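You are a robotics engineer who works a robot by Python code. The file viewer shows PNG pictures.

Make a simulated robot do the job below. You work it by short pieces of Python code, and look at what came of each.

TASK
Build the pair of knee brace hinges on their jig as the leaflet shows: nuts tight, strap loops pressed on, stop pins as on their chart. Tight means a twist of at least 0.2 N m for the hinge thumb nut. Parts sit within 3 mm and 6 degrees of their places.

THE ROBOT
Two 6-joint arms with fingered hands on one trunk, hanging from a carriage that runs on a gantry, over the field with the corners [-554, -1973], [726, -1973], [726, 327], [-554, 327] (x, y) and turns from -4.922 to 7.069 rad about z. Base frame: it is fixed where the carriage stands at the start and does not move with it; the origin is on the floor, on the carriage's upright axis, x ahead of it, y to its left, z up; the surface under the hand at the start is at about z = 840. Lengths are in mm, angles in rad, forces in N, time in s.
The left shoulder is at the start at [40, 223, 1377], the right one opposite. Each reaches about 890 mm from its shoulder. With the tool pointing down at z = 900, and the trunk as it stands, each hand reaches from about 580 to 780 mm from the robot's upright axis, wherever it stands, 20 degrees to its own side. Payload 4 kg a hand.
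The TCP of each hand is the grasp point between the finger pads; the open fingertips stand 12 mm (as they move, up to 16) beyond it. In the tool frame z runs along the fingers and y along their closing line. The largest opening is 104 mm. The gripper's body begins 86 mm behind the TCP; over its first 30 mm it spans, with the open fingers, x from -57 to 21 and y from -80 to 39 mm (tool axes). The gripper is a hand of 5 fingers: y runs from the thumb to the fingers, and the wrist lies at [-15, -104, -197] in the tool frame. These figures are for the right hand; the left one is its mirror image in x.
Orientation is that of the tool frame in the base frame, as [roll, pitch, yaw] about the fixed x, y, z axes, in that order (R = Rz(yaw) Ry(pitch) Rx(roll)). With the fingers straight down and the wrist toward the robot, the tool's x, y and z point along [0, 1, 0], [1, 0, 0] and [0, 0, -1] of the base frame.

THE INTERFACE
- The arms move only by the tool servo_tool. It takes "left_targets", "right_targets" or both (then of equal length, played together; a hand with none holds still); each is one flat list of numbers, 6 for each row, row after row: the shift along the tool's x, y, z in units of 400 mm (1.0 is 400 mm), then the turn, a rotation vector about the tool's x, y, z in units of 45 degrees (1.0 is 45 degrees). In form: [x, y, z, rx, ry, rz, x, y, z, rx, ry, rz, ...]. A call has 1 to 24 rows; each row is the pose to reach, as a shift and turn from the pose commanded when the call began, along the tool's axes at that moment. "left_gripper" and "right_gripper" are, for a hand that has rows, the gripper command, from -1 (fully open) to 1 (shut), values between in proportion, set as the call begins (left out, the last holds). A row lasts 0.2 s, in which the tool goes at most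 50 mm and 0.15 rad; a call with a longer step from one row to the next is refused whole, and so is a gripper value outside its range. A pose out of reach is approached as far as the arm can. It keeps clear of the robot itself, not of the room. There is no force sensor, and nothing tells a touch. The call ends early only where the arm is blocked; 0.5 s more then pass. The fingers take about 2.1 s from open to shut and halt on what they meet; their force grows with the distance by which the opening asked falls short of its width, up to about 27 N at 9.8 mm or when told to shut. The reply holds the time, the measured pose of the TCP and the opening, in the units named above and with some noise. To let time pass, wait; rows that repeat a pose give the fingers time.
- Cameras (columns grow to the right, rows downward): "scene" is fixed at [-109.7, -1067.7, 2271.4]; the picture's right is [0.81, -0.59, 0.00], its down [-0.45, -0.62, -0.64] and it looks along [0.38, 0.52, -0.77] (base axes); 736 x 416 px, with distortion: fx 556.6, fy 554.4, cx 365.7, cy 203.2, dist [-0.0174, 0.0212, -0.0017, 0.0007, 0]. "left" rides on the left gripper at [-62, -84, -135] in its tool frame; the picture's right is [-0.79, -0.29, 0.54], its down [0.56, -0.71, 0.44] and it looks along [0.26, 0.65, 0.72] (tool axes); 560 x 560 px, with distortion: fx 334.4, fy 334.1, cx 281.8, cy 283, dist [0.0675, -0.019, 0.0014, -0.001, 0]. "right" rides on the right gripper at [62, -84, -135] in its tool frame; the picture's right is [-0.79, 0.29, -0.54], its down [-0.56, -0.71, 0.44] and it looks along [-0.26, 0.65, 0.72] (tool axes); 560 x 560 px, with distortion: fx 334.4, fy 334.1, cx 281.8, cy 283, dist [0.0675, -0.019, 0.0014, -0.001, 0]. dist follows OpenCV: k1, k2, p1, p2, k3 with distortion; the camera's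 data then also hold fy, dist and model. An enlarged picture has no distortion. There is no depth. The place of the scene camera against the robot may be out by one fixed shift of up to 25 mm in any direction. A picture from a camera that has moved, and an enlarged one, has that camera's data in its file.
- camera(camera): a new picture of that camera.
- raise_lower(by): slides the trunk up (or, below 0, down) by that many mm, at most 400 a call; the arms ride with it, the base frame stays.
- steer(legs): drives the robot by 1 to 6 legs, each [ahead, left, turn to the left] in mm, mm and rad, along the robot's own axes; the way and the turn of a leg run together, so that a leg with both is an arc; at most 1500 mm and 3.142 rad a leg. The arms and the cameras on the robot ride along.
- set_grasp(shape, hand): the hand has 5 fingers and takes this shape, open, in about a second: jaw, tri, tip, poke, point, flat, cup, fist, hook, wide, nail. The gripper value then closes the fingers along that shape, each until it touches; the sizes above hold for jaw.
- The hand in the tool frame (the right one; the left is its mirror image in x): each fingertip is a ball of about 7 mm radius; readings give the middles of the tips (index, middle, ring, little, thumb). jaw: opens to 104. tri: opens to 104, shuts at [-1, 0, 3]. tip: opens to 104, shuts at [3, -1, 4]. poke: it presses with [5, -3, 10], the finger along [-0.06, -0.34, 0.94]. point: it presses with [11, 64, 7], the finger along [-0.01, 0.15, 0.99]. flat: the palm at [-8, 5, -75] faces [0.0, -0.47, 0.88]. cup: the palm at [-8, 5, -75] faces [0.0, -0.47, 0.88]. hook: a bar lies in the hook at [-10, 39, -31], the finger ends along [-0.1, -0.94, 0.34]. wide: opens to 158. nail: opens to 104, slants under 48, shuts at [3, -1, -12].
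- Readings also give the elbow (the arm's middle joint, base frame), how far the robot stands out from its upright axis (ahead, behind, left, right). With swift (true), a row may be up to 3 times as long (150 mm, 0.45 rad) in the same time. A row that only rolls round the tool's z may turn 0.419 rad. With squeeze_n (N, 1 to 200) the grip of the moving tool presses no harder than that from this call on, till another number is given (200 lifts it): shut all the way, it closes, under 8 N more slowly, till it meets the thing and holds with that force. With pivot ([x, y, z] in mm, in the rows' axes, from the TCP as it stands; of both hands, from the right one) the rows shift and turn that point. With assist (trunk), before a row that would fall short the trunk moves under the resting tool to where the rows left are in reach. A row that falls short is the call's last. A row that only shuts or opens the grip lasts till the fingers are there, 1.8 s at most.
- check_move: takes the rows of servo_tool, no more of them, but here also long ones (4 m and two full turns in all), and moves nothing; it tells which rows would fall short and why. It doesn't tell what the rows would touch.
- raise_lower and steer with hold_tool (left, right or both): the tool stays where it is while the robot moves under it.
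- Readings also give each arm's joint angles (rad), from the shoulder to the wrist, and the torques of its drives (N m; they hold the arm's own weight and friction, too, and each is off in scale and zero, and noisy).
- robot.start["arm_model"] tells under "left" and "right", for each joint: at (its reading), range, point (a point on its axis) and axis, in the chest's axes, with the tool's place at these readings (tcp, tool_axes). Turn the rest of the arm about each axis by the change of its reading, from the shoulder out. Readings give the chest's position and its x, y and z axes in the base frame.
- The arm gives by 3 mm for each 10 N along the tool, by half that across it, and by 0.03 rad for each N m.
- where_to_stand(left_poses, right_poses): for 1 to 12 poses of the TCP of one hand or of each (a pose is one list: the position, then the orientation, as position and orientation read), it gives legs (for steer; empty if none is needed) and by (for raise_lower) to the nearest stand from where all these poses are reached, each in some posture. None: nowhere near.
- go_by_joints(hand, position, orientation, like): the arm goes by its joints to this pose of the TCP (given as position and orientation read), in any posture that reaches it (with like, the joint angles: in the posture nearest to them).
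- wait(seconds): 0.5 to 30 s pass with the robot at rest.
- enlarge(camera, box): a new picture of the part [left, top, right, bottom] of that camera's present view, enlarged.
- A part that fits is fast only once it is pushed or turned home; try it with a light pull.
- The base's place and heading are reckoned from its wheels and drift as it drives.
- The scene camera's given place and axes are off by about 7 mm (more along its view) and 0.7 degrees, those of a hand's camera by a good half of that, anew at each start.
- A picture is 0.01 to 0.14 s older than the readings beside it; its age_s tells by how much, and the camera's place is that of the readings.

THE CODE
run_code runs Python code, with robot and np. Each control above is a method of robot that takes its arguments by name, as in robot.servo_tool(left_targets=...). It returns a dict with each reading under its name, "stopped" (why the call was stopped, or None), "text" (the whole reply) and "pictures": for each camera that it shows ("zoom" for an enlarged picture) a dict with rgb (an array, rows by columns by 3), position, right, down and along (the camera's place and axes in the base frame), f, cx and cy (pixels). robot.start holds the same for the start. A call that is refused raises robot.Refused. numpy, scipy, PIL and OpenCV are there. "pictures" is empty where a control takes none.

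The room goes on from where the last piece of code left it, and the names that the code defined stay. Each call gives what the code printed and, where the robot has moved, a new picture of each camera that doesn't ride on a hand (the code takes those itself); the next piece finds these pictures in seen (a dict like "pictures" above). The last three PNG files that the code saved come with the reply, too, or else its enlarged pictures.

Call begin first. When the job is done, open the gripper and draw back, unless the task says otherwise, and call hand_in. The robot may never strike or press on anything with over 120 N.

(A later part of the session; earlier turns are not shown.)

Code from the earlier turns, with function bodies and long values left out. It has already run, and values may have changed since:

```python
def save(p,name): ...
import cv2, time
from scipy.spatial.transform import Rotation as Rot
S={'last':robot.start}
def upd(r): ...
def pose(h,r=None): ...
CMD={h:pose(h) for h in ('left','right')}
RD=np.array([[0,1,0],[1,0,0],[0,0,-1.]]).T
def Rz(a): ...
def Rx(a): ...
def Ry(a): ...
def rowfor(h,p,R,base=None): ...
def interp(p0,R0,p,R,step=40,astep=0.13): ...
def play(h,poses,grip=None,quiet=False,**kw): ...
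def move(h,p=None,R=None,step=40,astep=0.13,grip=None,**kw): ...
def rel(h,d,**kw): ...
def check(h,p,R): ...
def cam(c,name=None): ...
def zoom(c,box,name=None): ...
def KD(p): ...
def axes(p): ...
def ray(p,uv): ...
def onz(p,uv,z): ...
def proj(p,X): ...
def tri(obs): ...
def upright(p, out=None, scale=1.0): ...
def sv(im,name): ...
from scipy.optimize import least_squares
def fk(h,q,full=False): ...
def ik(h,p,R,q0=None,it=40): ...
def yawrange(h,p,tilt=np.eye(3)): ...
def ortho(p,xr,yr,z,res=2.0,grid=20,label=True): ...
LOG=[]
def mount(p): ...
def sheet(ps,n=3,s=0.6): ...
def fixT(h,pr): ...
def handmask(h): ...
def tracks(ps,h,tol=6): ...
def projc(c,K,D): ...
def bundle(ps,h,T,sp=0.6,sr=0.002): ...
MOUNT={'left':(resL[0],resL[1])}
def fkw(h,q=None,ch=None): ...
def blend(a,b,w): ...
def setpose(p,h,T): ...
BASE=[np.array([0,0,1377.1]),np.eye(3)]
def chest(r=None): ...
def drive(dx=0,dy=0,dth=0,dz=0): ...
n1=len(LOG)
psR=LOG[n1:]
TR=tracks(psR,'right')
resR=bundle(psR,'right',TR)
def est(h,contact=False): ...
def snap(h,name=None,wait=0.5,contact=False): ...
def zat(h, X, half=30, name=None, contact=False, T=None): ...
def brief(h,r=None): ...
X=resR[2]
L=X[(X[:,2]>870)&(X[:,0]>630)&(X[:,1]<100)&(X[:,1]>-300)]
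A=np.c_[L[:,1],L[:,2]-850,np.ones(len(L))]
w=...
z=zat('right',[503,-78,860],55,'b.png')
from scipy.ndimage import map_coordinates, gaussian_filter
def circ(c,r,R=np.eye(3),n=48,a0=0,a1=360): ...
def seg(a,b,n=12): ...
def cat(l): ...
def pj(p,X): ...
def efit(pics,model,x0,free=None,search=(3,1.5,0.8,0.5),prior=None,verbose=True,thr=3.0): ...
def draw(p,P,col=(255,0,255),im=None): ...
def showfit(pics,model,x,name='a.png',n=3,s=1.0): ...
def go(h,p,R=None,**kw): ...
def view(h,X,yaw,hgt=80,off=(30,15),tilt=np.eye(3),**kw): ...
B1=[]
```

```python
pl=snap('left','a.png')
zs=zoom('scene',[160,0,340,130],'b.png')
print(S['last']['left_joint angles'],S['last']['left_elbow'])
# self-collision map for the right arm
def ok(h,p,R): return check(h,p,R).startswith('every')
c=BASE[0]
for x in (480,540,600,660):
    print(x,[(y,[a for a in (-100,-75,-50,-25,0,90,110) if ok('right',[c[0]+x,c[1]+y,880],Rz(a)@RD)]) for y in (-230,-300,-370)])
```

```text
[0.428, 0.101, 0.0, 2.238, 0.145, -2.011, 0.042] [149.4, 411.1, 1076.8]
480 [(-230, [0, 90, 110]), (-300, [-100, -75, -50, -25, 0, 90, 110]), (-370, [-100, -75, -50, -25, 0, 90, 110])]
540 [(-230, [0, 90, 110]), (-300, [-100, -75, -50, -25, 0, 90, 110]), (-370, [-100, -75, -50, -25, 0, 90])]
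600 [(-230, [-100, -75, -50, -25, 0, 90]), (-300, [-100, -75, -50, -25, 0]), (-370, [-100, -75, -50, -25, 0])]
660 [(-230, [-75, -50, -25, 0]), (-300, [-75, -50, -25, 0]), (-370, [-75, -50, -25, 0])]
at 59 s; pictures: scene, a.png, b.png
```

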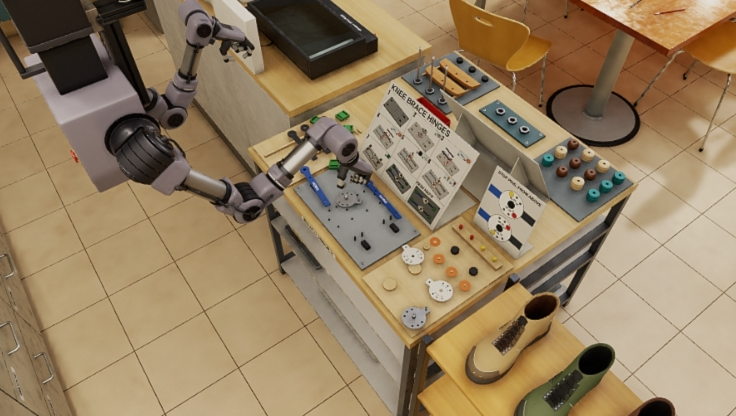

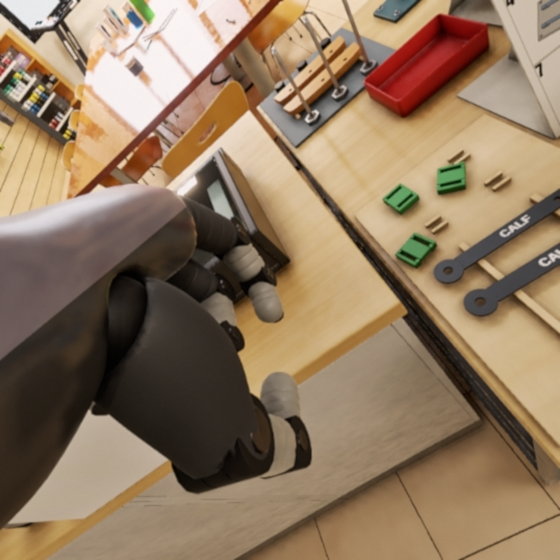

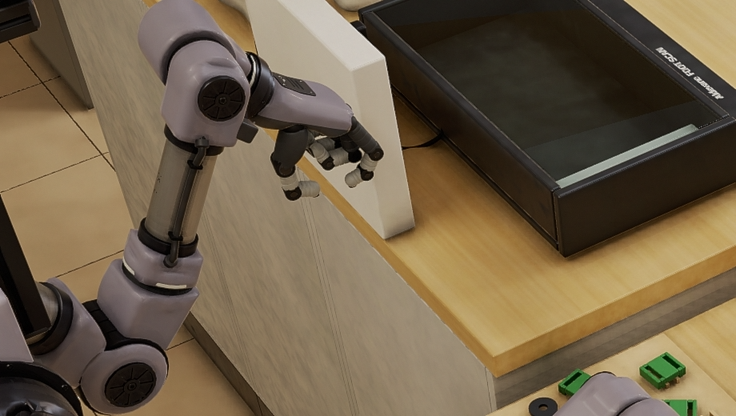

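```python
p0=dict(pl); setpose(p0,'left',(np.array([510.7,296.7,1087]),RD))
Xc,e=tri([(p0,(325,420)),(pl,(403,305))]); print(Xc,e)
Xs=onz(zs,(494,357),Xc[2]); print('scene says',Xs); d=Xc-Xs
b=onz(zs,(385,238),Xc[2]); print('box foot',b+d)
o,dr=ray(zs,(353,68)); t=((b-o)[:2]@dr[:2])/(dr[:2]@dr[:2]); print('box top',o+t*dr+d)
b=onz(zs,(565,255),Xc[2]); print('scanner foot',b+d)
o,dr=ray(zs,(557,192)); t=((b-o)[:2]@dr[:2])/(dr[:2]@dr[:2]); print('scanner top',o+t*dr+d)
```

```text
[545.561 364.318 890.596] [np.float64(3.5089112176557062), np.float64(3.508911217655603)]
scene says [601.526 408.714 890.596]
box foot [551.109 642.428 890.596]
box top [ 550.572  642.647 1131.301]
scanner foot [717.482 479.622 890.596]
scanner top [715.111 480.933 984.738]
at 59 s; pictures: none, as the robot has not moved
```

```python
def parkL(): go('left',BASE[0]*[1,1,0]+BASE[1]@[500,270,1100],BASE[1]@RD)
parkL()
drive(0,80)
B1=[]
for yaw in (-45,15,80):
    view('right',[502,-73,856],yaw,85,off=(40,25)); B1.append(zat('right',[502,-76,860],62))
sv(sheet(B1,3,1),'a.png')
```

```text
left t 60.0 cmd [ 439.1  420.7 1100. ] fk-cmd [ 0.  -0.1 -0. ] [0.1 0.2 0.1] w 27.1  
base [-58.5, 228.2, 0.002] [-58.6, 231.1, 1376.5] [1.0, 0.0003, 0.0]
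left t 61.8 cmd [ 441.3  501.2 1099.9] fk-cmd [ 0.  -0.1 -0. ] [0.1 0.2 0.1] w 27.1  
right t 61.8 cmd [482.4 -39.5 979.9] fk-cmd [-0.2 -1.3 -1.1] [-0.2 -0.   0.2] w 26.5
at 70 s; pictures: scene, a.png
```

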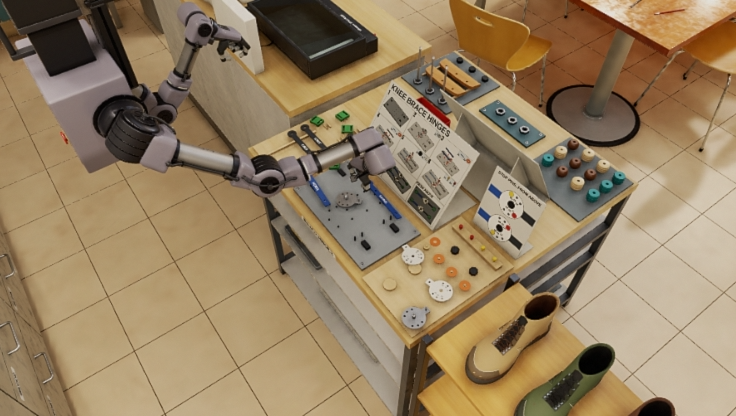

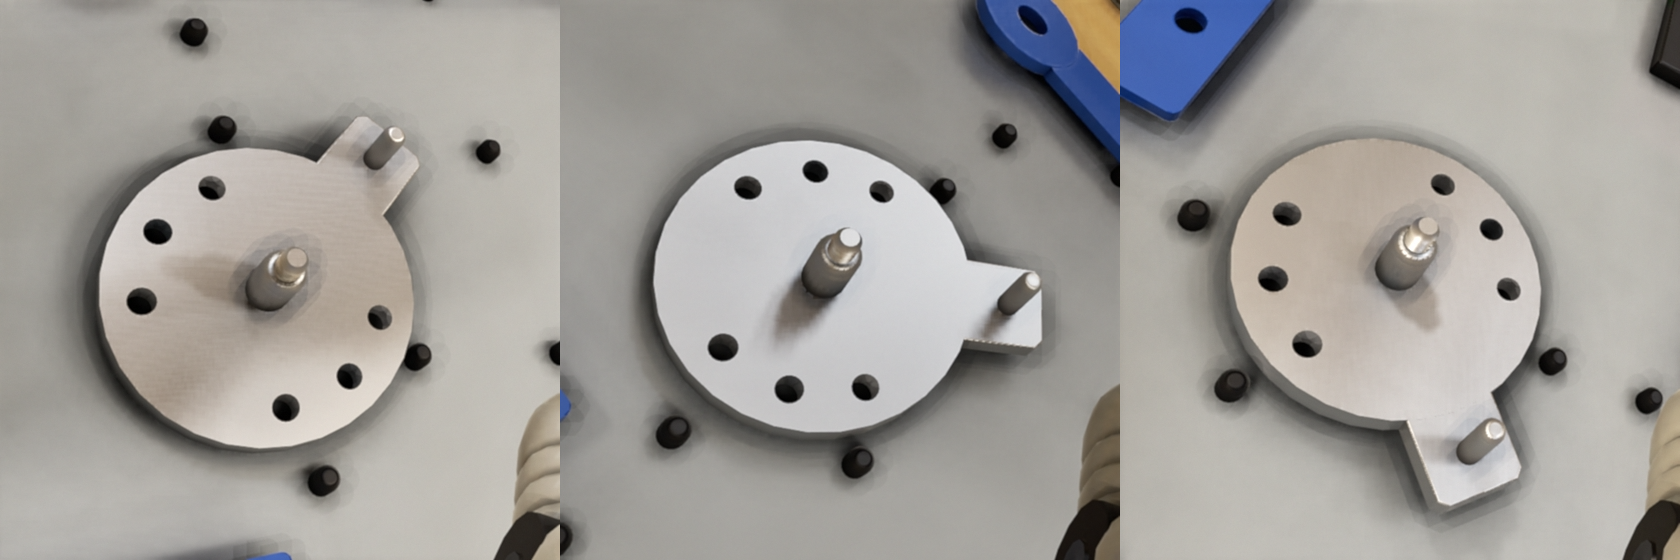

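```python
def T3(pics,*uvs,name=''):
    X,e=tri([(p,uv) for p,uv in zip(pics,uvs) if uv is not None]); print(name,X.round(2),np.round(e,2)); return X
pt=T3(B1,(294,258),(289,237),(308,226),name='post')
tp=T3(B1,(395,134),(472,278),(375,427),name='tabpin')
Hs=[T3(B1,*u,name='hole') for u in zip([(212,188),(158,231),(142,301),(286,407),(349,376),(379,317)],[(321,191),(255,171),(188,188),(163,347),(229,389),(305,387)],[(388,289),(371,229),(323,185),(167,214),(153,279),(187,344)])]
for u in [((225,125),(389,185),(435,358)),((326,477),(117,428),(75,209)),((422,353),(302,459),(118,381))]: T3(B1,*u,name='nest')
ang=np.degrees(np.arctan2(*(tp-pt)[1::-1])); print('ang',ang,np.linalg.norm((tp-pt)[:2]))
for H_ in Hs: d=H_-pt; print(np.linalg.norm(d[:2]),(np.degrees(np.arctan2(d[1],d[0]))-ang+180)%360-180)
```

```text
post [500.23 -71.97 880.58] [0.39 0.15 0.39]
tabpin [ 527.09 -105.8   878.1 ] [0.48 0.37 0.38]
hole [526.14 -67.46 860.64] [0.43 0.37 0.42]
hole [518.09 -54.14 859.58] [0.37 0.32 0.41]
hole [503.92 -47.88 858.37] [0.46 0.26 0.53]
hole [475.15 -70.72 858.71] [0.4  0.28 0.44]
hole [478.14 -86.01 859.6 ] [0.41 0.25 0.44]
hole [489.41 -96.79 860.7 ] [0.36 0.26 0.39]
nest [543.77 -76.7  856.08] [0.44 0.56 0.25]
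nest [458.88 -76.33 855.71] [0.09 0.04 0.08]
nest [ 480.16 -107.09  856.  ] [0.63 0.31 0.8 ]
ang -51.552834808072284 43.19682544547162
26.300065958267993 61.42633504052259
25.246731166744443 96.5050716927322
24.373813094397345 132.83102191707212
25.104459611483733 -131.30182414731445
26.168759409130733 -96.012522158981
27.074370264745852 -61.98806569308243
at 70 s; pictures: none, as the robot has not moved
```

```python
def PR(x): return np.array(x[:3]),Rot.from_euler('xyz',x[3:6],degrees=True).as_matrix()
def xf(x,PT):
    c,R=PR(x); return PT[0]@R.T+c,PT[1]@R.T
def facing(x,p,c,r,n=40,back=False,lim=0.2):
    # arc of a circle (object frame) that faces the camera
    C,R=PR(x); d=R.T@(p['position']-C)-np.array(c); a=np.degrees(np.arctan2(d[1],d[0]))+(180 if back else 0)
    return circ(c,r,n=n,a0=a-70,a1=a+70)
def m_base_full(x,p):
    R_,rh,hr,a1,a2,a3,hp,rp,tx,ht,rt,tw,tl,th=x[6:]
    l=[circ([0,0,0],R_,n=60,a0=22,a1=338)]
    for a in (a1,a2,a3,-a1,-a2,-a3): l.append(circ([rh*np.cos(np.radians(a)),rh*np.sin(np.radians(a)),0],hr,n=16))
    l+=[circ([0,0,hp],rp,n=20),circ([tx,0,ht],rt,n=16),seg([35,tw,0],[49,tw,0],8),seg([35,-tw,0],[49,-tw,0],8),seg([tl,-7,0],[tl,7,0],8)]
    return xf(x,cat(l))
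Hs=np.array(Hs); w=np.linalg.lstsq(np.c_[Hs[:,:2]-Hs[:,:2].mean(0),np.ones(6)],Hs[:,2],rcond=None)[0]; nrm=np.array([-w[0],-w[1],1]); nrm/=np.linalg.norm(nrm); print(nrm)
ex=(tp-pt); ex-=nrm*(ex@nrm); ex/=np.linalg.norm(ex); R0=np.c_[ex,np.cross(nrm,ex),nrm]
x0=np.r_[pt-21*nrm,Rot.from_matrix(R0).as_euler('xyz',degrees=True),33,25.7,2.8,62,96.5,132,21,2.2,43,16,1.6,9.5,52,5]
xb=efit(B1,m_base_full,x0,free=list(range(19)),search=(1.5,1,0.6,0.4))
showfit(B1,m_base_full,xb)
```

```text
[-0.043  0.058  0.997]
fit [500.35 -73.35 860.86  -0.43  -4.25 -51.45  33.83  25.89   2.84  64.95  99.99 135.02  21.01   1.92  43.1   14.16   1.78   9.77  51.39   5.  ] n 415 inl 0.98 med 0.025
at 70 s; pictures: a.png
```

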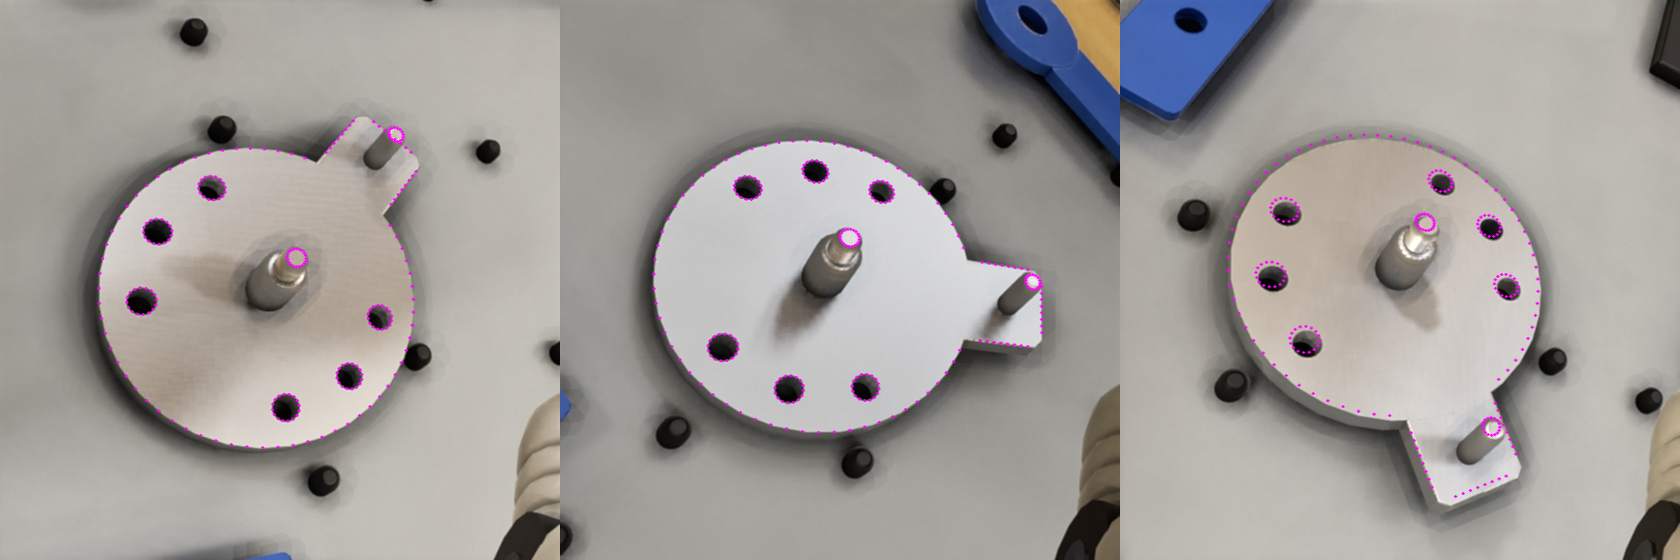

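```python
go('right',[480,-120,1000],RD)
def grip(h,g,rows=1,quiet=True,**kw):
    r=play(h,[CMD[h]]*rows,grip=g,quiet=True,**kw)
    for i in range(6):
        w0=r[h+'_width']; r=upd(robot.wait(seconds=0.5))
        if abs(r[h+'_width']-w0)<0.15: break
    if not quiet: print('grip',g,'w',r[h+'_width'],r[h+'_fingertips'])
    return r
TAB={}; ims=[]
for sh in ('tip','tri','nail'):
    upd(robot.set_grasp(shape=sh,hand='right')); TAB[sh]=[]
    for g in (-0.2,0.2,0.4,0.6,0.7,0.8,0.9,1.0):
        r=grip('right',g,squeeze_n=10); ft=np.array(r['right_fingertips']); TAB[sh].append((g,r['right_width'],ft))
        print(sh,g,r['right_width'],ft[0],ft[1],ft[2],ft[4])
        if g in (0.4,0.8): ims.append(zoom('right',[180,220,400,440]))
sv(sheet(ims,3,0.7),'a.png')
```

```text
right t 72.3 cmd [ 480. -120. 1000.] fk-cmd [ 0.5 -1.   0.1] [-0.2 -0.1 -0.1] w 26.5  
tip -0.2 63.3 [ 9.4 37.1  4.5] [ -9.7  -3.5 -46.9] [-26.4  -6.9 -54.7] [  0.5 -39.5   3.1]
tip 0.2 42.8 [ 7.6 26.9  4.2] [ -9.7  -3.5 -46.9] [-25.8  -6.6 -55.2] [ -0.2 -28.9   2.4]
tip 0.4 33.0 [ 7.  22.1  3.6] [ -9.7  -3.5 -46.9] [-25.8  -6.6 -55.2] [ -0.2 -23.    3. ]
tip 0.6 20.1 [ 6.8 17.   3.3] [ -9.7  -3.5 -46.9] [-25.8  -6.6 -55.2] [ -0.3 -18.8   3. ]
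tip 0.7 15.2 [ 6.7 13.9  4.1] [ -9.7  -3.5 -46.9] [-25.8  -6.6 -55.2] [ -0.4 -15.2   2.3]
tip 0.8 9.6 [ 6.3 12.1  3.9] [ -9.7  -3.5 -46.9] [-26.3  -6.6 -56.3] [ -0.4 -14.3   2.5]
tip 0.9 5.4 [5.8 8.8 4.3] [ -9.7  -3.5 -46.9] [-25.5  -7.1 -55.1] [  0.1 -11.3   3.4]
tip 1.0 0.0 [6.  2.2 4.4] [ -9.6  -3.4 -53. ] [-26.4  -6.3 -62.4] [-2.9 -3.7  1.9]
tri -0.2 62.7 [10.  39.2  4. ] [-9.9 37.5  4.4] [-25.6  -7.3 -54.9] [ -0.1 -38.8   3.2]
tri 0.2 42.5 [ 8.2 28.1  4.5] [-9.4 28.1  5. ] [-25.5  -6.6 -55. ] [  0.7 -28.9   2.8]
tri 0.4 31.1 [ 7.8 23.3  4.1] [-10.5  23.6   3.9] [-25.5  -6.6 -55. ] [  0.2 -23.3   2.3]
tri 0.6 20.0 [ 6.9 16.3  4.7] [-10.   17.6   3.2] [-26.2  -7.9 -54.6] [ -0.1 -18.    3.1]
tri 0.7 16.1 [ 7.4 14.5  4.1] [-10.   14.5   4.3] [-25.6  -8.2 -56.2] [  0.4 -16.3   3.2]
tri 0.8 10.7 [ 6.8 11.5  3.6] [-9.5 12.4  4.1] [-25.6  -8.2 -56.2] [ -0.4 -12.8   2.6]
tri 0.9 4.0 [ 6.5 10.8  4.5] [-9.2  9.1  3.2] [-25.6  -7.1 -54.3] [ -0.4 -10.4   3.2]
tri 1.0 0.0 [5.4 5.5 4.1] [-9.7  2.8  3.1] [-26.8  -6.9 -62.1] [ 0.4 -4.3  1.7]
nail -0.2 62.6 [ 8.8 36.8 -1.9] [-10.5  -4.  -47.2] [-25.9  -6.5 -55.4] [ -0.5 -39.3  -2.7]
nail 0.2 42.0 [  7.   26.4 -12. ] [-10.5  -4.  -47.2] [-25.2  -7.4 -55. ] [  1.4 -28.8 -13. ]
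nail 0.4 31.8 [  8.3  21.4 -12.3] [-10.5  -4.  -47.2] [-25.2  -7.4 -55. ] [ -0.4 -22.8 -13.4]
nail 0.6 20.8 [  7.1  16.8 -10.8] [-10.5  -4.  -47.2] [-25.8  -7.7 -57.2] [  1.2 -18.4 -13.5]
nail 0.7 14.6 [  7.2  14.  -12.1] [-10.5  -4.  -47.2] [-25.7  -7.1 -55. ] [  0.7 -16.3 -13.1]
nail 0.8 9.5 [  6.6  10.4 -11.6] [ -9.9  -3.8 -47.3] [-26.2  -7.  -55.3] [  0.9 -14.2 -13. ]
nail 0.9 3.8 [  7.1   9.2 -12.3] [-10.9  -4.1 -47.2] [-26.2  -7.  -55. ] [  1.2  -9.7 -13.8]
nail 1.0 0.0 [  6.1   3.1 -12.4] [-10.1  -2.2 -53.2] [-25.5  -6.  -60.6] [ -1.4  -4.2 -14.2]
at 122 s; pictures: scene, a.png
```

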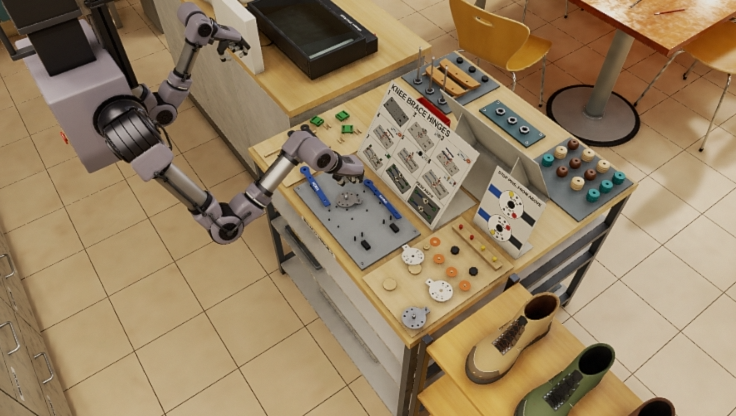

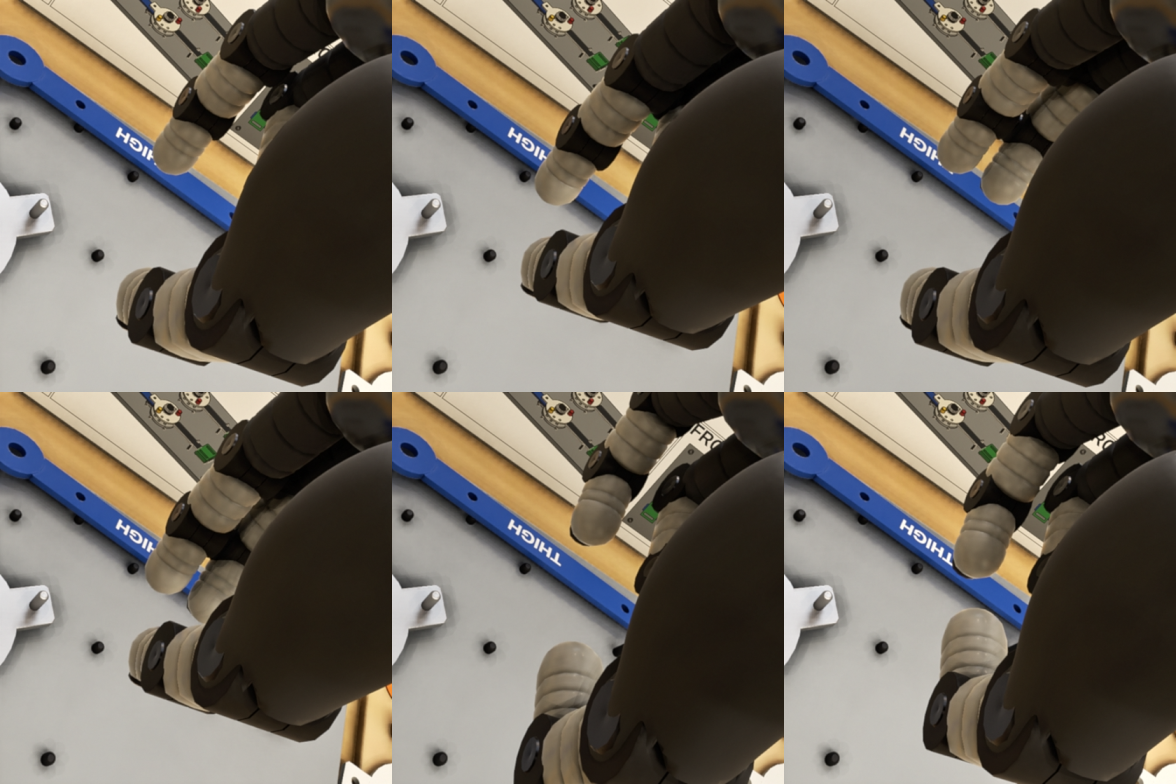

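```python
grip('right',0.5)
go('right',[500,-30,960],RD)
for pp,RR in [([470,280,960],Rz(-75)@Ry(-35)@RD),([470,250,960],Rz(-60)@Ry(-35)@RD),([480,330,960],Rz(-75)@Ry(-25)@RD),([500,300,960],Rz(-60)@Ry(-20)@RD),([520,300,960],Rz(-75)@Ry(-35)@RD),([470,200,960],Rz(-75)@Ry(-35)@RD)]:
    print(check('left',pp,RR)[:150].split('\n')[0])
    q,e,mg,el=ik('left',np.array(pp)-BASE[0],RR,S['last']['left_joint angles']); print(q,round(e,4),mg,el+BASE[0],fk('left',q,True)[2][5]+BASE[0])
```

```text
right t 124.9 cmd [500. -30. 960.] fk-cmd [ 0.9 -1.1  0.2] [-0.5 -0.   0. ] w 25.1  
every row is in reach
[ 0.299 -0.004  0.     1.566  1.186 -1.425 -1.206] 0.0 0.3973439157290351 [ 111.786  452.639 1056.607] [ 433.1    475.804 1061.735]
every row is in reach
[ 0.157 -0.167  0.     1.735  0.918 -1.232 -1.089] 0.0 0.23421862887557482 [  64.334  396.772 1046.092] [ 383.68   429.585 1061.734]
every row is in reach
[ 0.357  0.051  0.     1.571  1.075 -1.521 -1.134] 0.0 0.452614971974719 [ 129.743  471.652 1065.019] [ 448.456  505.825 1094.689]
every row is in reach
[ 0.316 -0.13   0.     1.65   0.702 -1.4   -0.955] 0.0 0.27141786555043607 [ 116.068  409.431 1061.534] [ 430.235  450.919 1109.689]
every row is in reach
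[ 0.465  0.043  0.     1.32   1.245 -1.405 -1.286] 0.0 0.44412419798293196 [ 162.613  468.733 1082.762] [ 483.093  495.806 1061.738]
left hand would fall short: row 1 (row 1: the arm would meet the robot's body; short by 51.0 mm and 0.209 rad; another posture of the arm reaches the 
[ 0.307 -0.212  0.     1.53   0.982 -1.406 -1.229] 0.0 0.1896719780763453 [ 111.794  381.719 1064.903] [ 433.1    395.803 1061.735]
at 125 s; pictures: scene
```

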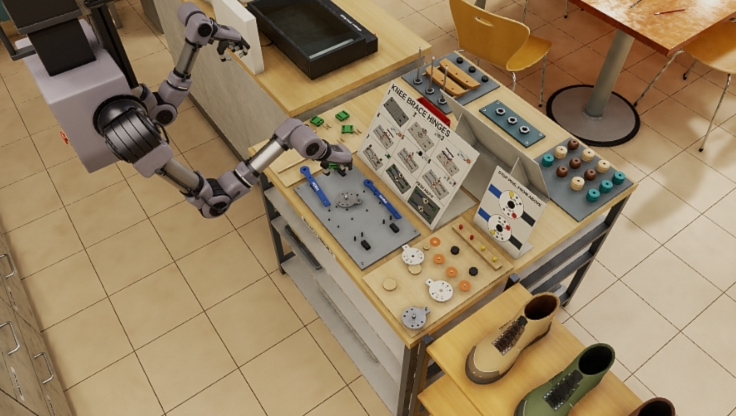

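```python
OBS=Rz(-75)@Ry(-35)@RD
go('left',[470,300,1060],Rz(-50)@Ry(-20)@RD)
go('left',[470,280,950],OBS)
snap('left','a.png')
z=zat('left',CMD['right'][0]+[0,0,12],35)
f=fkw('right'); ft=np.array(S['last']['right_fingertips'])[[0,4]]
im=draw(z,f[0]+ft@f[1].T); im=draw(z,np.array([f[0]+[0,0,k] for k in (-5,0,5,10)]),(0,255,0),im)
upd(robot.set_grasp(shape='tri',hand='right')); grip('right',0.5)
z2=zat('left',CMD['right'][0]+[0,0,12],35)
ft=np.array(S['last']['right_fingertips'])[[0,1,4]]
im2=draw(z2,f[0]+ft@f[1].T); im2=draw(z2,np.array([f[0]+[0,0,k] for k in (-10,-5,0,5,10)]),(0,255,0),im2)
sv(np.hstack([im,im2]),'b.png')
```

```text
Traceback (most recent call last):
  File "code25", line 3, in <module>
    go('left',[470,300,1060],Rz(-50)@Ry(-20)@RD)
    ~~^^^^^^^^^^^^^^^^^^^^^^^^^^^^^^^^^^^^^^^^^^
  File "code17", line 56, in go
    if not tx.startswith('every'): raise RuntimeError(tx[:420])
                                   ^^^^^^^^^^^^^^^^^^^^^^^^^^^^
RuntimeError: left hand would fall short: row 5, 6, 7, 8 (row 5: the arm would meet the robot's body; short by 13.0 mm and 0.052 rad; another posture of the arm reaches the last pose; with assist the robot looks for a place from which the rows are in reach)
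left fingertips at the last pose, as now bent (base frame): [[472.0, 283.0, 1078.0], [464.0, 321.0, 1103.0], [472.0, 335.0, 1109.0], [482.0, 349.0, 1114.0], [452.0, 317.0, 1065
at 125 s; pictures: scene
```

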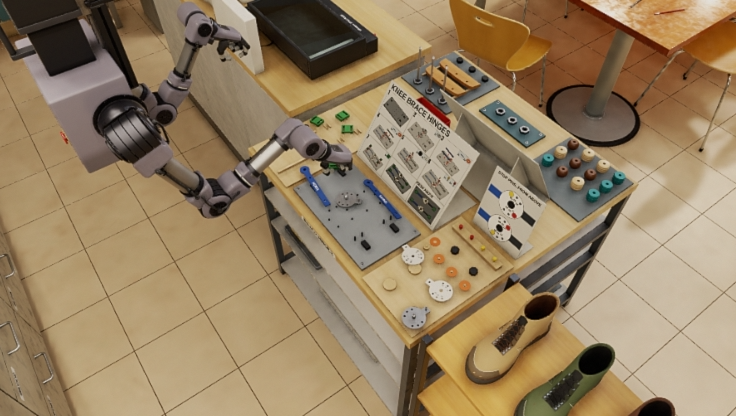

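```python
go('left',[470,400,1050],OBS)
go('left',[470,290,950],OBS)
snap('left','a.png')
z=zat('left',CMD['right'][0]+[0,0,12],35)
f=fkw('right'); ft=np.array(S['last']['right_fingertips'])[[0,4]]
im=draw(z,f[0]+ft@f[1].T); im=draw(z,np.array([f[0]+[0,0,k] for k in (-5,0,5,10)]),(0,255,0),im)
upd(robot.set_grasp(shape='tri',hand='right')); grip('right',0.5)
z2=zat('left',CMD['right'][0]+[0,0,12],35)
ft=np.array(S['last']['right_fingertips'])[[0,1,4]]
im2=draw(z2,f[0]+ft@f[1].T); im2=draw(z2,np.array([f[0]+[0,0,k] for k in (-10,-5,0,5,10)]),(0,255,0),im2)
sv(np.hstack([im,im2]),'b.png')
```

```text
left t 127.5 cmd [ 470.  400. 1050.] fk-cmd [-0.3 -0.4 -0.2] [ 0.1 -0.2 -0.2] w 27.1  
left t 128.7 cmd [470. 290. 950.] fk-cmd [-0.8 -1.  -2.1] [ 0.1 -0.  -0.1] w 27.1
at 133 s; pictures: scene, a.png, b.png
```

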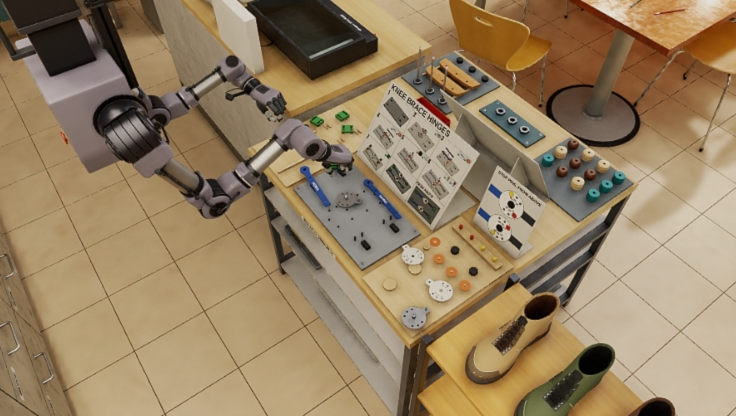

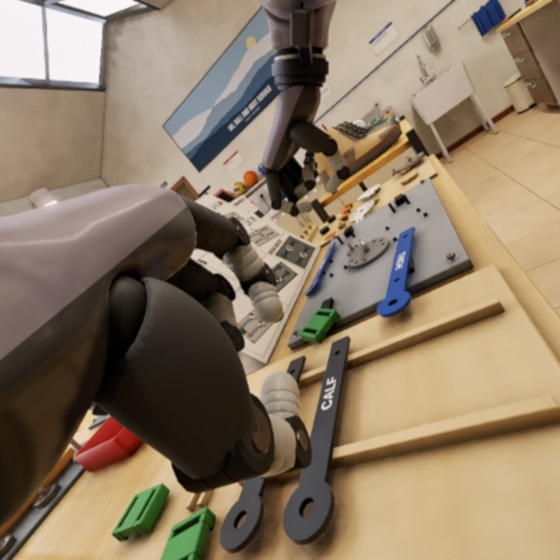

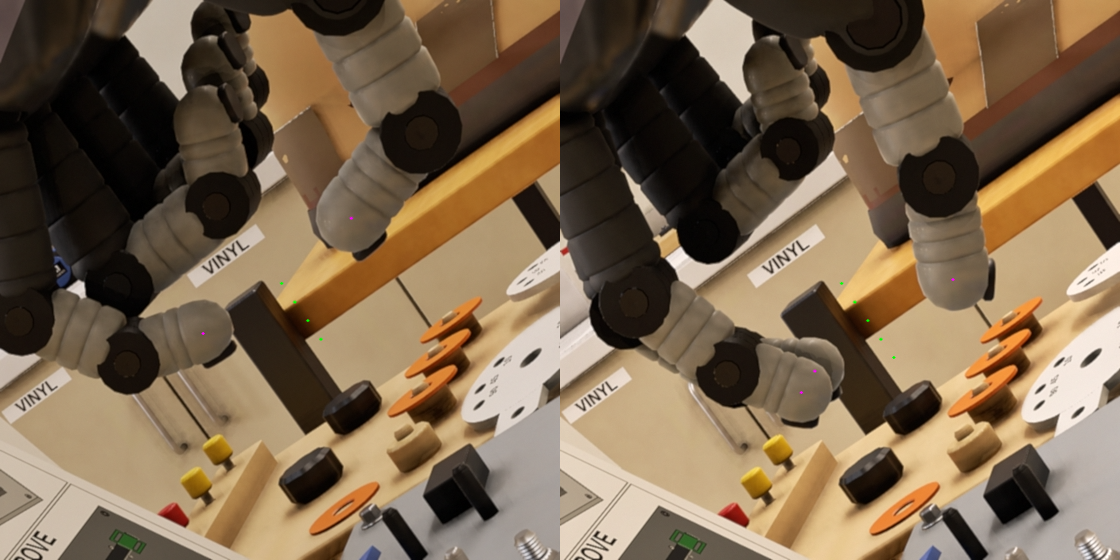

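```python
def side(X,half=35,h='left',name=None,scale=1.0,n=None):
    z=zat(h,X,half); im=upright(z,out=n or int(560*scale),scale=scale)
    if name: sv(im,name)
    z['up']=im; return z
a=side([500,-75,860],50,scale=1.3);b=side([600,-100,860],50,scale=1.3);c=side([450,80,860],70,scale=1.3);d=side([558,75,860],40,scale=1.3)
sv(np.hstack([a['up'],b['up']]),'a.png');sv(np.hstack([c['up'],d['up']]),'b.png')
```

```text
at 133 s; pictures: a.png, b.png
```

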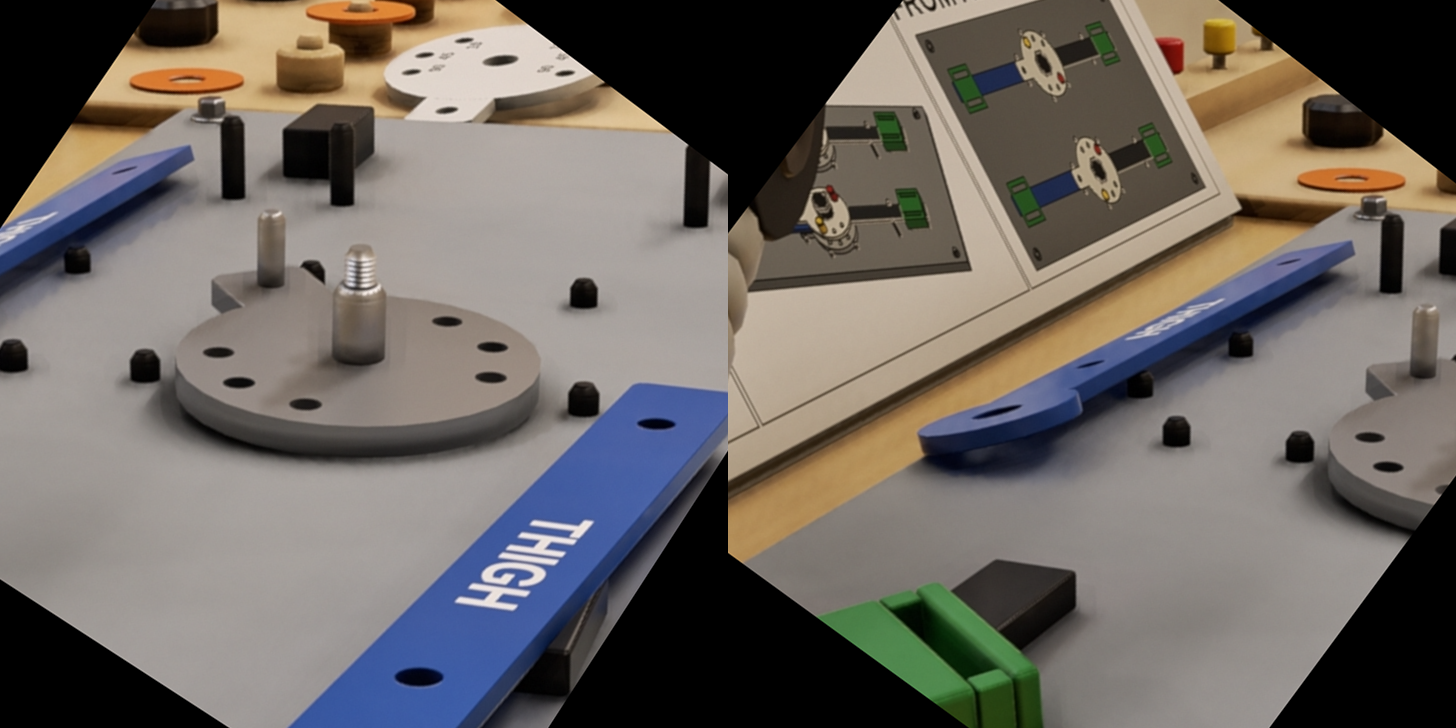

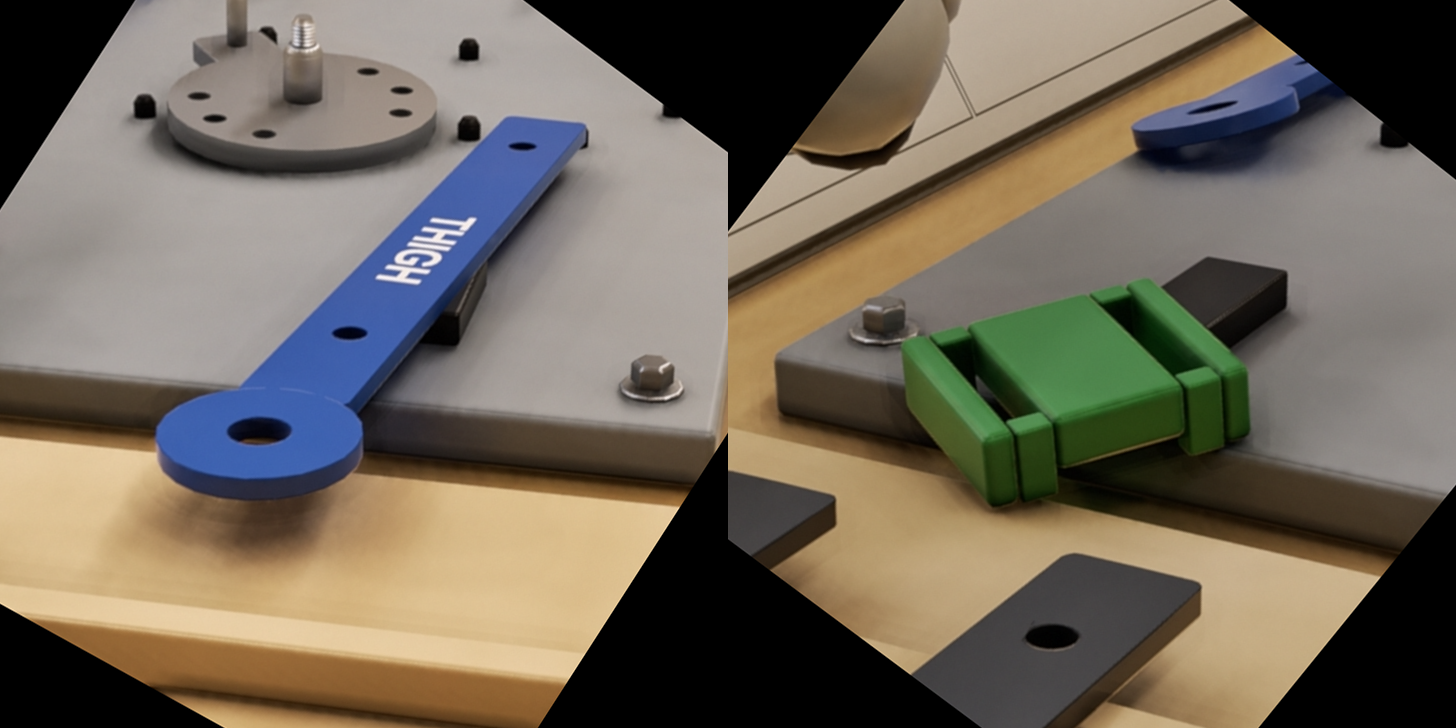

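```python
def blob(p,X,rad=6.5,rmax=None):
    uv=pj(p,X)[0]; s=p['f']/((np.array(X)-p['position'])@p['along']); R=rad*s
    H,W=p['rgb'].shape[:2]
    if not(R+1<uv[0]<W-R-2 and R+1<uv[1]<H-R-2): return None
    g=p['rgb'].astype(float).mean(2)
    for it in range(3):
        u0,v0=int(uv[0]-R),int(uv[1]-R); n=int(2*R)+2
        if u0<0 or v0<0 or u0+n>W or v0+n>H: return None
        sub=g[v0:v0+n,u0:u0+n]; U,V=np.meshgrid(np.arange(n)+u0,np.arange(n)+v0); d=np.hypot(U-uv[0],V-uv[1])
        ring=sub[(d>0.8*R)&(d<=R)]; bg=np.median(ring); lo=np.percentile(sub[d<R],3)
        if bg-lo<50 or (ring<(bg+lo)/2).mean()>0.03: 
            if it==2 or bg-lo<50: return None
        w=np.clip((lo+0.6*(bg-lo)-sub)/(0.25*(bg-lo)),0,1)*(d<R)
        if w.sum()<1: return None
        uv=np.array([(w*U).sum(),(w*V).sum()])/w.sum()
    return uv
G={'n1':(458,-77),'n2':(430,-77),'n3':(479,-108),'n4':(409,-108),'n5':(471,-149),'n6':(417,-149),'f1':(570,-77),'f2':(543,-77),'f5':(584,-149),'f6':(530,-149)}
PIN={}
for k,xy in G.items():
    X=np.r_[xy,853.]; obs=[(p,blob(p,X)) for p in psR]; obs=[o for o in obs if o[1] is not None]
    for it in range(4):
        X,e=tri(obs); e=np.array(e)
        if e.max()<0.35 or len(obs)<3: break
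        obs.pop(int(e.argmax()))
    PIN[k]=X; print(k,len(obs),X.round(2),e.round(2))
```

```text
n1 6 [457.29 -77.59 853.13] [0.11 0.09 0.12 0.09 0.18 0.32]
n2 6 [429.89 -77.64 853.45] [0.08 0.06 0.08 0.09 0.07 0.04]
n3 4 [ 478.49 -107.01  855.23] [0.12 0.1  0.02 0.12]
n4 3 [ 408.7  -108.39  853.78] [0.02 0.03 0.01]
n5 10 [ 469.85 -149.2   853.62] [0.06 0.03 0.01 0.12 0.07 0.02 0.09 0.18 0.11 0.11]
n6 5 [ 416.86 -149.28  853.69] [0.04 0.11 0.12 0.04 0.06]
f1 11 [568.77 -77.6  853.81] [0.06 0.04 0.08 0.05 0.05 0.02 0.1  0.06 0.15 0.09 0.12]
f2 5 [541.21 -77.78 853.6 ] [0.04 0.18 0.11 0.1  0.31]
f5 4 [ 582.9  -149.09  853.36] [0.28 0.07 0.17 0.1 ]
f6 10 [ 528.79 -149.15  853.64] [0.03 0.09 0.09 0.04 0.02 0.03 0.04 0.12 0.1  0.14]
at 133 s; pictures: none, as the robot has not moved
```

```python
def m_base(x,p):
    l=[facing(x,p,[0,0,0],33.9,n=36,back=True),facing(x,p,[0,0,0],33.9,n=20)]
    P,Tn=cat(l); k=np.abs(np.degrees(np.arctan2(P[:,1],P[:,0])))>20; l=[(P[k],Tn[k])]
    for a in (65,100,135,-65,-100,-135): l.append(circ([26*np.cos(np.radians(a)),26*np.sin(np.radians(a)),0],2.85,n=16))
    l+=[circ([43.25,0,14.2],1.78,n=12),seg([35,9.8,0],[49,9.8,0],8),seg([35,-9.8,0],[49,-9.8,0],8),seg([51.55,-7,0],[51.55,7,0],8)]
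    return xf(x,cat(l))
def x2T(x): return PR(x)
def T2x(T): return np.r_[T[0],Rot.from_matrix(T[1]).as_euler('xyz',degrees=True)]
def Tmul(A,B): return A[0]+A[1]@B[0],A[1]@B[1]
def Tinv(A): return -A[1].T@A[0],A[1].T
from scipy.signal import fftconvolve
def coarse(p,model,x,rng=5,yaws=(0,),sig=1.5):
    # best image-plane shift of the model edges (and yaw), turned into a level shift of the pose
    g=gaussian_filter(p['rgb'].astype(np.float32),(sig,sig,0)); gy,gx=np.gradient(g,axis=(0,1)); best=None
    H,W=g.shape[:2]
    for dy in yaws:
        xx=np.array(x,float); xx[5]+=dy
        P,Tn=model(xx,p); uv=pj(p,P); t=pj(p,P+0.1*Tn)-uv; t/=np.linalg.norm(t,axis=1)[:,None]+1e-9; nr=np.c_[t[:,1],-t[:,0]]
        s=p['f']/np.mean((P-p['position'])@p['along']); w=int(rng*s); ks=np.arange(-w,w+1,max(1,w//25))
        DU,DV=np.meshgrid(ks,ks); U=np.round(uv[:,0,None,None]+DU).astype(int); V=np.round(uv[:,1,None,None]+DV).astype(int)
        ins=(U>=0)&(U<W)&(V>=0)&(V<H); U=np.clip(U,0,W-1); V=np.clip(V,0,H-1)
        val=np.linalg.norm(gx[V,U]*nr[:,0,None,None,None]+gy[V,U]*nr[:,1,None,None,None],axis=-1)
        if 'mask' in p: ins&=p['mask'][V,U]>0
        scv=(np.sqrt(np.minimum(val,25))*ins).mean(0); j=np.unravel_index(scv.argmax(),scv.shape)
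        if best is None or scv[j]>best[0]: best=(scv[j],xx,np.array([DU[j],DV[j]]),P.mean(0))
    sc_,xx,d,c=best; xx[:3]+=onz(p,pj(p,c)[0]+d,c[2])-c
    return xx
def fingermask(p,h,T=None):
    T=T or p['T']; ft=np.array(S['last'][h+'_fingertips']); sh=S['last'][h+'_shape']; m=np.full(p['rgb'].shape[:2],255,np.uint8); sg=1 if h=='right' else -1
    def chain(pts,rs):
        for (a,ra),(b,rb) in zip(zip(pts,rs),zip(pts[1:],rs[1:])):
            for t in np.linspace(0,1,12):
                X=T[0]+T[1]@(np.array(a)*(1-t)+np.array(b)*t); d=(X-p['position'])@p['along']; u=pj(p,X)[0]
                cv2.circle(m,(int(u[0]),int(u[1])),int((ra*(1-t)+rb*t)*p['f']/d),0,-1)
    nail=sh=='nail'
    t=ft[4]; chain([t,t+([0,-17,-6] if nail else [0,-10,-17]),t+([0,-21,-30] if nail else [0,-17,-42]),[-8*sg,-42,-70]],[8.5,10.5,13,30])
    for i in ([0,1] if sh=='tri' else [0,1,2,3] if sh=='jaw' else [0]):
        t=ft[i]; chain([t,t+([0,17,-6] if nail else [0,9,-16]),t+([0,29,-27] if nail else [0,17,-38]),[t[0],28,-85]],[8.5,10,11,13])
    chain([[-10*sg,0,-45],[-10*sg,20,-40],[-40*sg,15,-45]],[10,11,12])
    p['mask']=m; return p
def shot(h,X,half,contact=False):
    return fingermask(zat(h,X,half,contact=contact),h)
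def ovl(p,*Ps):
    im=p['rgb'].copy()
    if 'mask' in p: cv2.drawContours(im,cv2.findContours(255-p['mask'],cv2.RETR_LIST,cv2.CHAIN_APPROX_SIMPLE)[0],-1,(0,255,255),1)
    for P,c in zip(Ps,[(255,0,255),(0,255,0),(255,255,0),(255,0,0)]): im=draw(p,P,c,im)
    return im
grip('right',0.35)
xA=xb[:6].copy()
Rg=x2T(xA)[1]@Rz(51.45-80)@RD     # hand leans with the plate, yaw about -80
cA,RA=x2T(xA)
GP=np.array([-1.2,-1,3.5])        # grasp point of the tri shape in the tool frame
go('right',cA+RA@[0,0,8.7+45]-Rg@(GP+[18,10,0]),Rg)
upd(robot.wait(seconds=0.5))
z=shot('right',cA,58)
xA1=efit([z],m_base,coarse(z,m_base,xA),search=(1,0.6,0.4)); print(xA1-xA)
sv(ovl(z,m_base(xA1,z)[0]),'a.png')
```

```text
right t 137.7 cmd [480.  -63.8 916.8] fk-cmd [ 1.1 -2.2  0.3] [-0.4 -0.1 -0. ] w 33.9  
Traceback (most recent call last):
  File "code29", line 57, in <module>
    xA1=efit([z],m_base,coarse(z,m_base,xA),search=(1,0.6,0.4)); print(xA1-xA)
  File "code17", line 37, in efit
    sol=least_squares(f,x[free],loss='cauchy',f_scale=max(0.12,s/4),diff_step=None,x_scale=1.0); x[free]=sol.x
  File "code17", line 34, in f
    r=[(((pj(p,model(xx,p)[0])-o[0])*o[1]).sum(1)/o[3])[o[2]] for p,o in zip(pics,obs)]
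          ~~~~~~~~~~~~~~~~~~~~^~~~~
ValueError: operands could not be broadcast together with shapes (183,2) (178,2)
at 138 s; pictures: scene, 376_zoom.png
```

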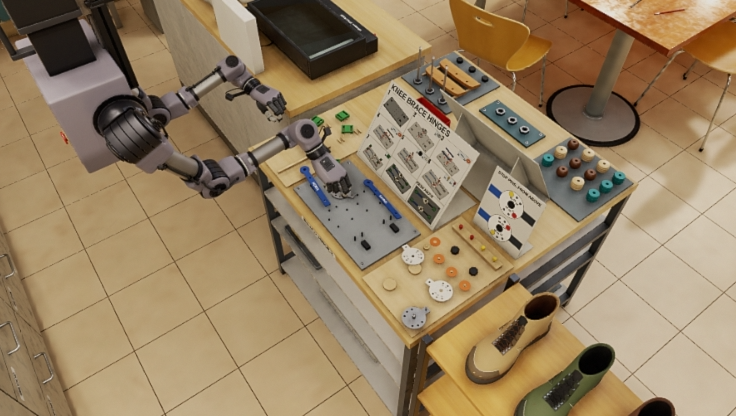

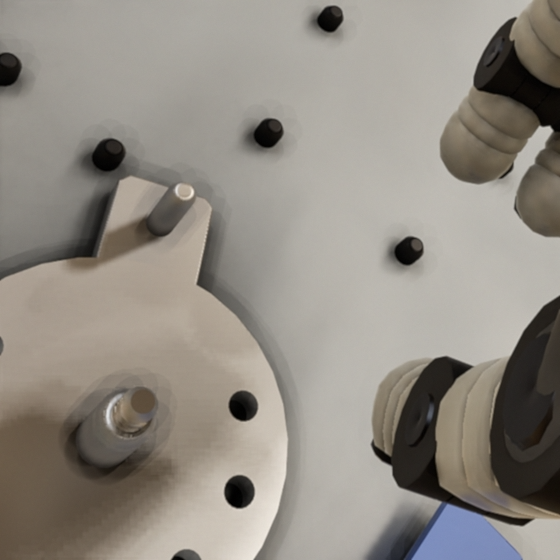

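```python
def m_base(x,p):
    l=[circ([0,0,0],33.9,n=60,a0=22,a1=338)]
    for a in (65,100,135,-65,-100,-135): l.append(circ([26*np.cos(np.radians(a)),26*np.sin(np.radians(a)),0],2.85,n=16))
    l+=[circ([43.25,0,14.2],1.78,n=12),seg([35,9.8,0],[49,9.8,0],8),seg([35,-9.8,0],[49,-9.8,0],8),seg([51.55,-7,0],[51.55,7,0],8)]
    return xf(x,cat(l))
print(xA,xb,cA,z['T'],z['position'],z['f'],z['cx'],z['cy'])
print(S['last']['right_position'],S['last']['right_orientation'])
p=snap('right')
sv(np.hstack([ovl(z,m_base(xA,z)[0],np.array(list(PIN.values()))),ovl(p,m_base(xA,z)[0],np.array(list(PIN.values())))]),'a.png')
```

```text
[500.351 -73.346 860.86   -0.428  -4.252 -51.449] [500.351 -73.346 860.86   -0.428  -4.252 -51.449  33.827  25.893   2.84   64.951  99.994 135.015  21.007   1.923  43.095  14.162   1.777   9.774  51.387
   5.   ] [500.351 -73.346 860.86 ] (array([479.905, -64.585, 916.708]), array([[ 0.984,  0.174,  0.041],
       [ 0.176, -0.982, -0.067],
       [ 0.028,  0.073, -0.997]])) [ 515.545   39.463 1044.219] 1019.1 485.7 88.4
[478.0, -65.9, 917.4] [3.066, -0.029, 0.179]
at 139 s; pictures: scene, a.png
```

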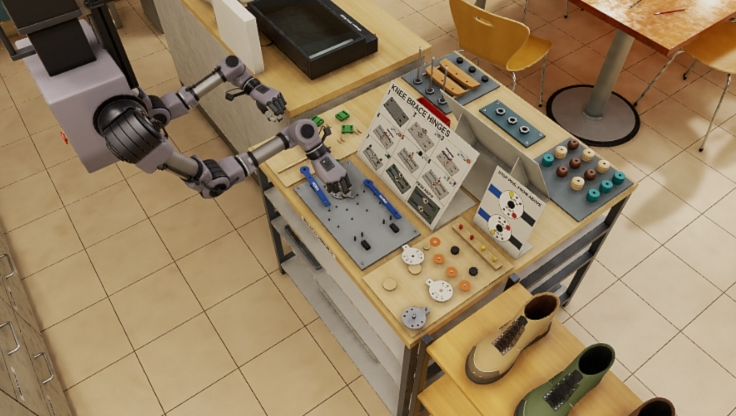

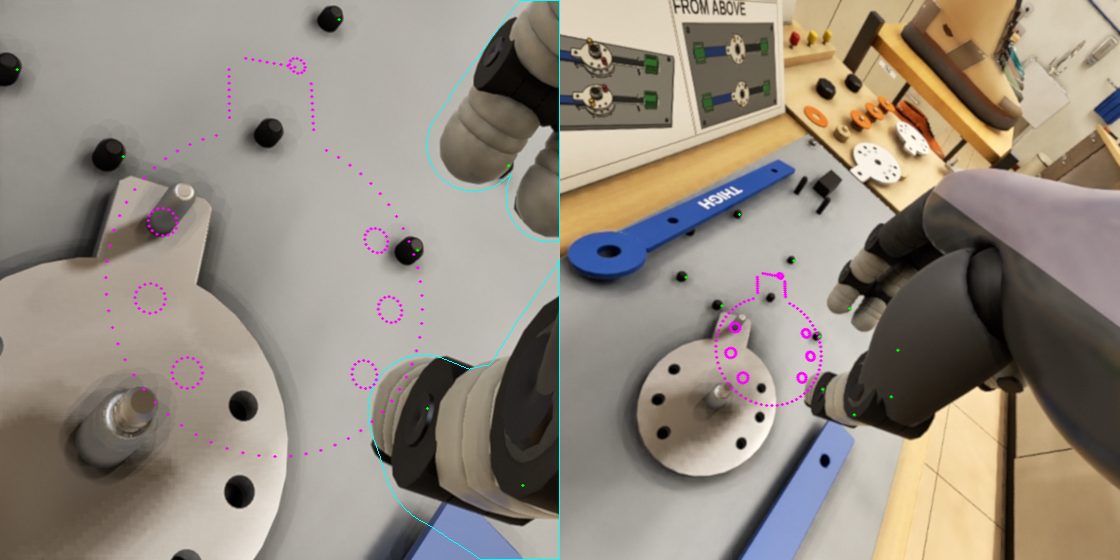

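```python
print(type(a))
now=side([500,-55,875],70,scale=1.3)
old=dict(a); old['rgb']=draw(a,m_base(xA,a)[0])
sv(np.hstack([upright(old,out=728,scale=1.3),now['up']]),'a.png')
zoom('scene',[290,140,430,260],'b.png')
print(S['last']['right_joint torques'],S['last']['right_joint angles'])
```

```text
<class 'dict'>
[13.57, -1.76, -2.0, 7.23, -1.63, 0.08, 0.16] [0.363, -0.19, 0.0, 1.276, -0.89, -1.524, 1.449]
at 139 s; pictures: a.png, b.png
```

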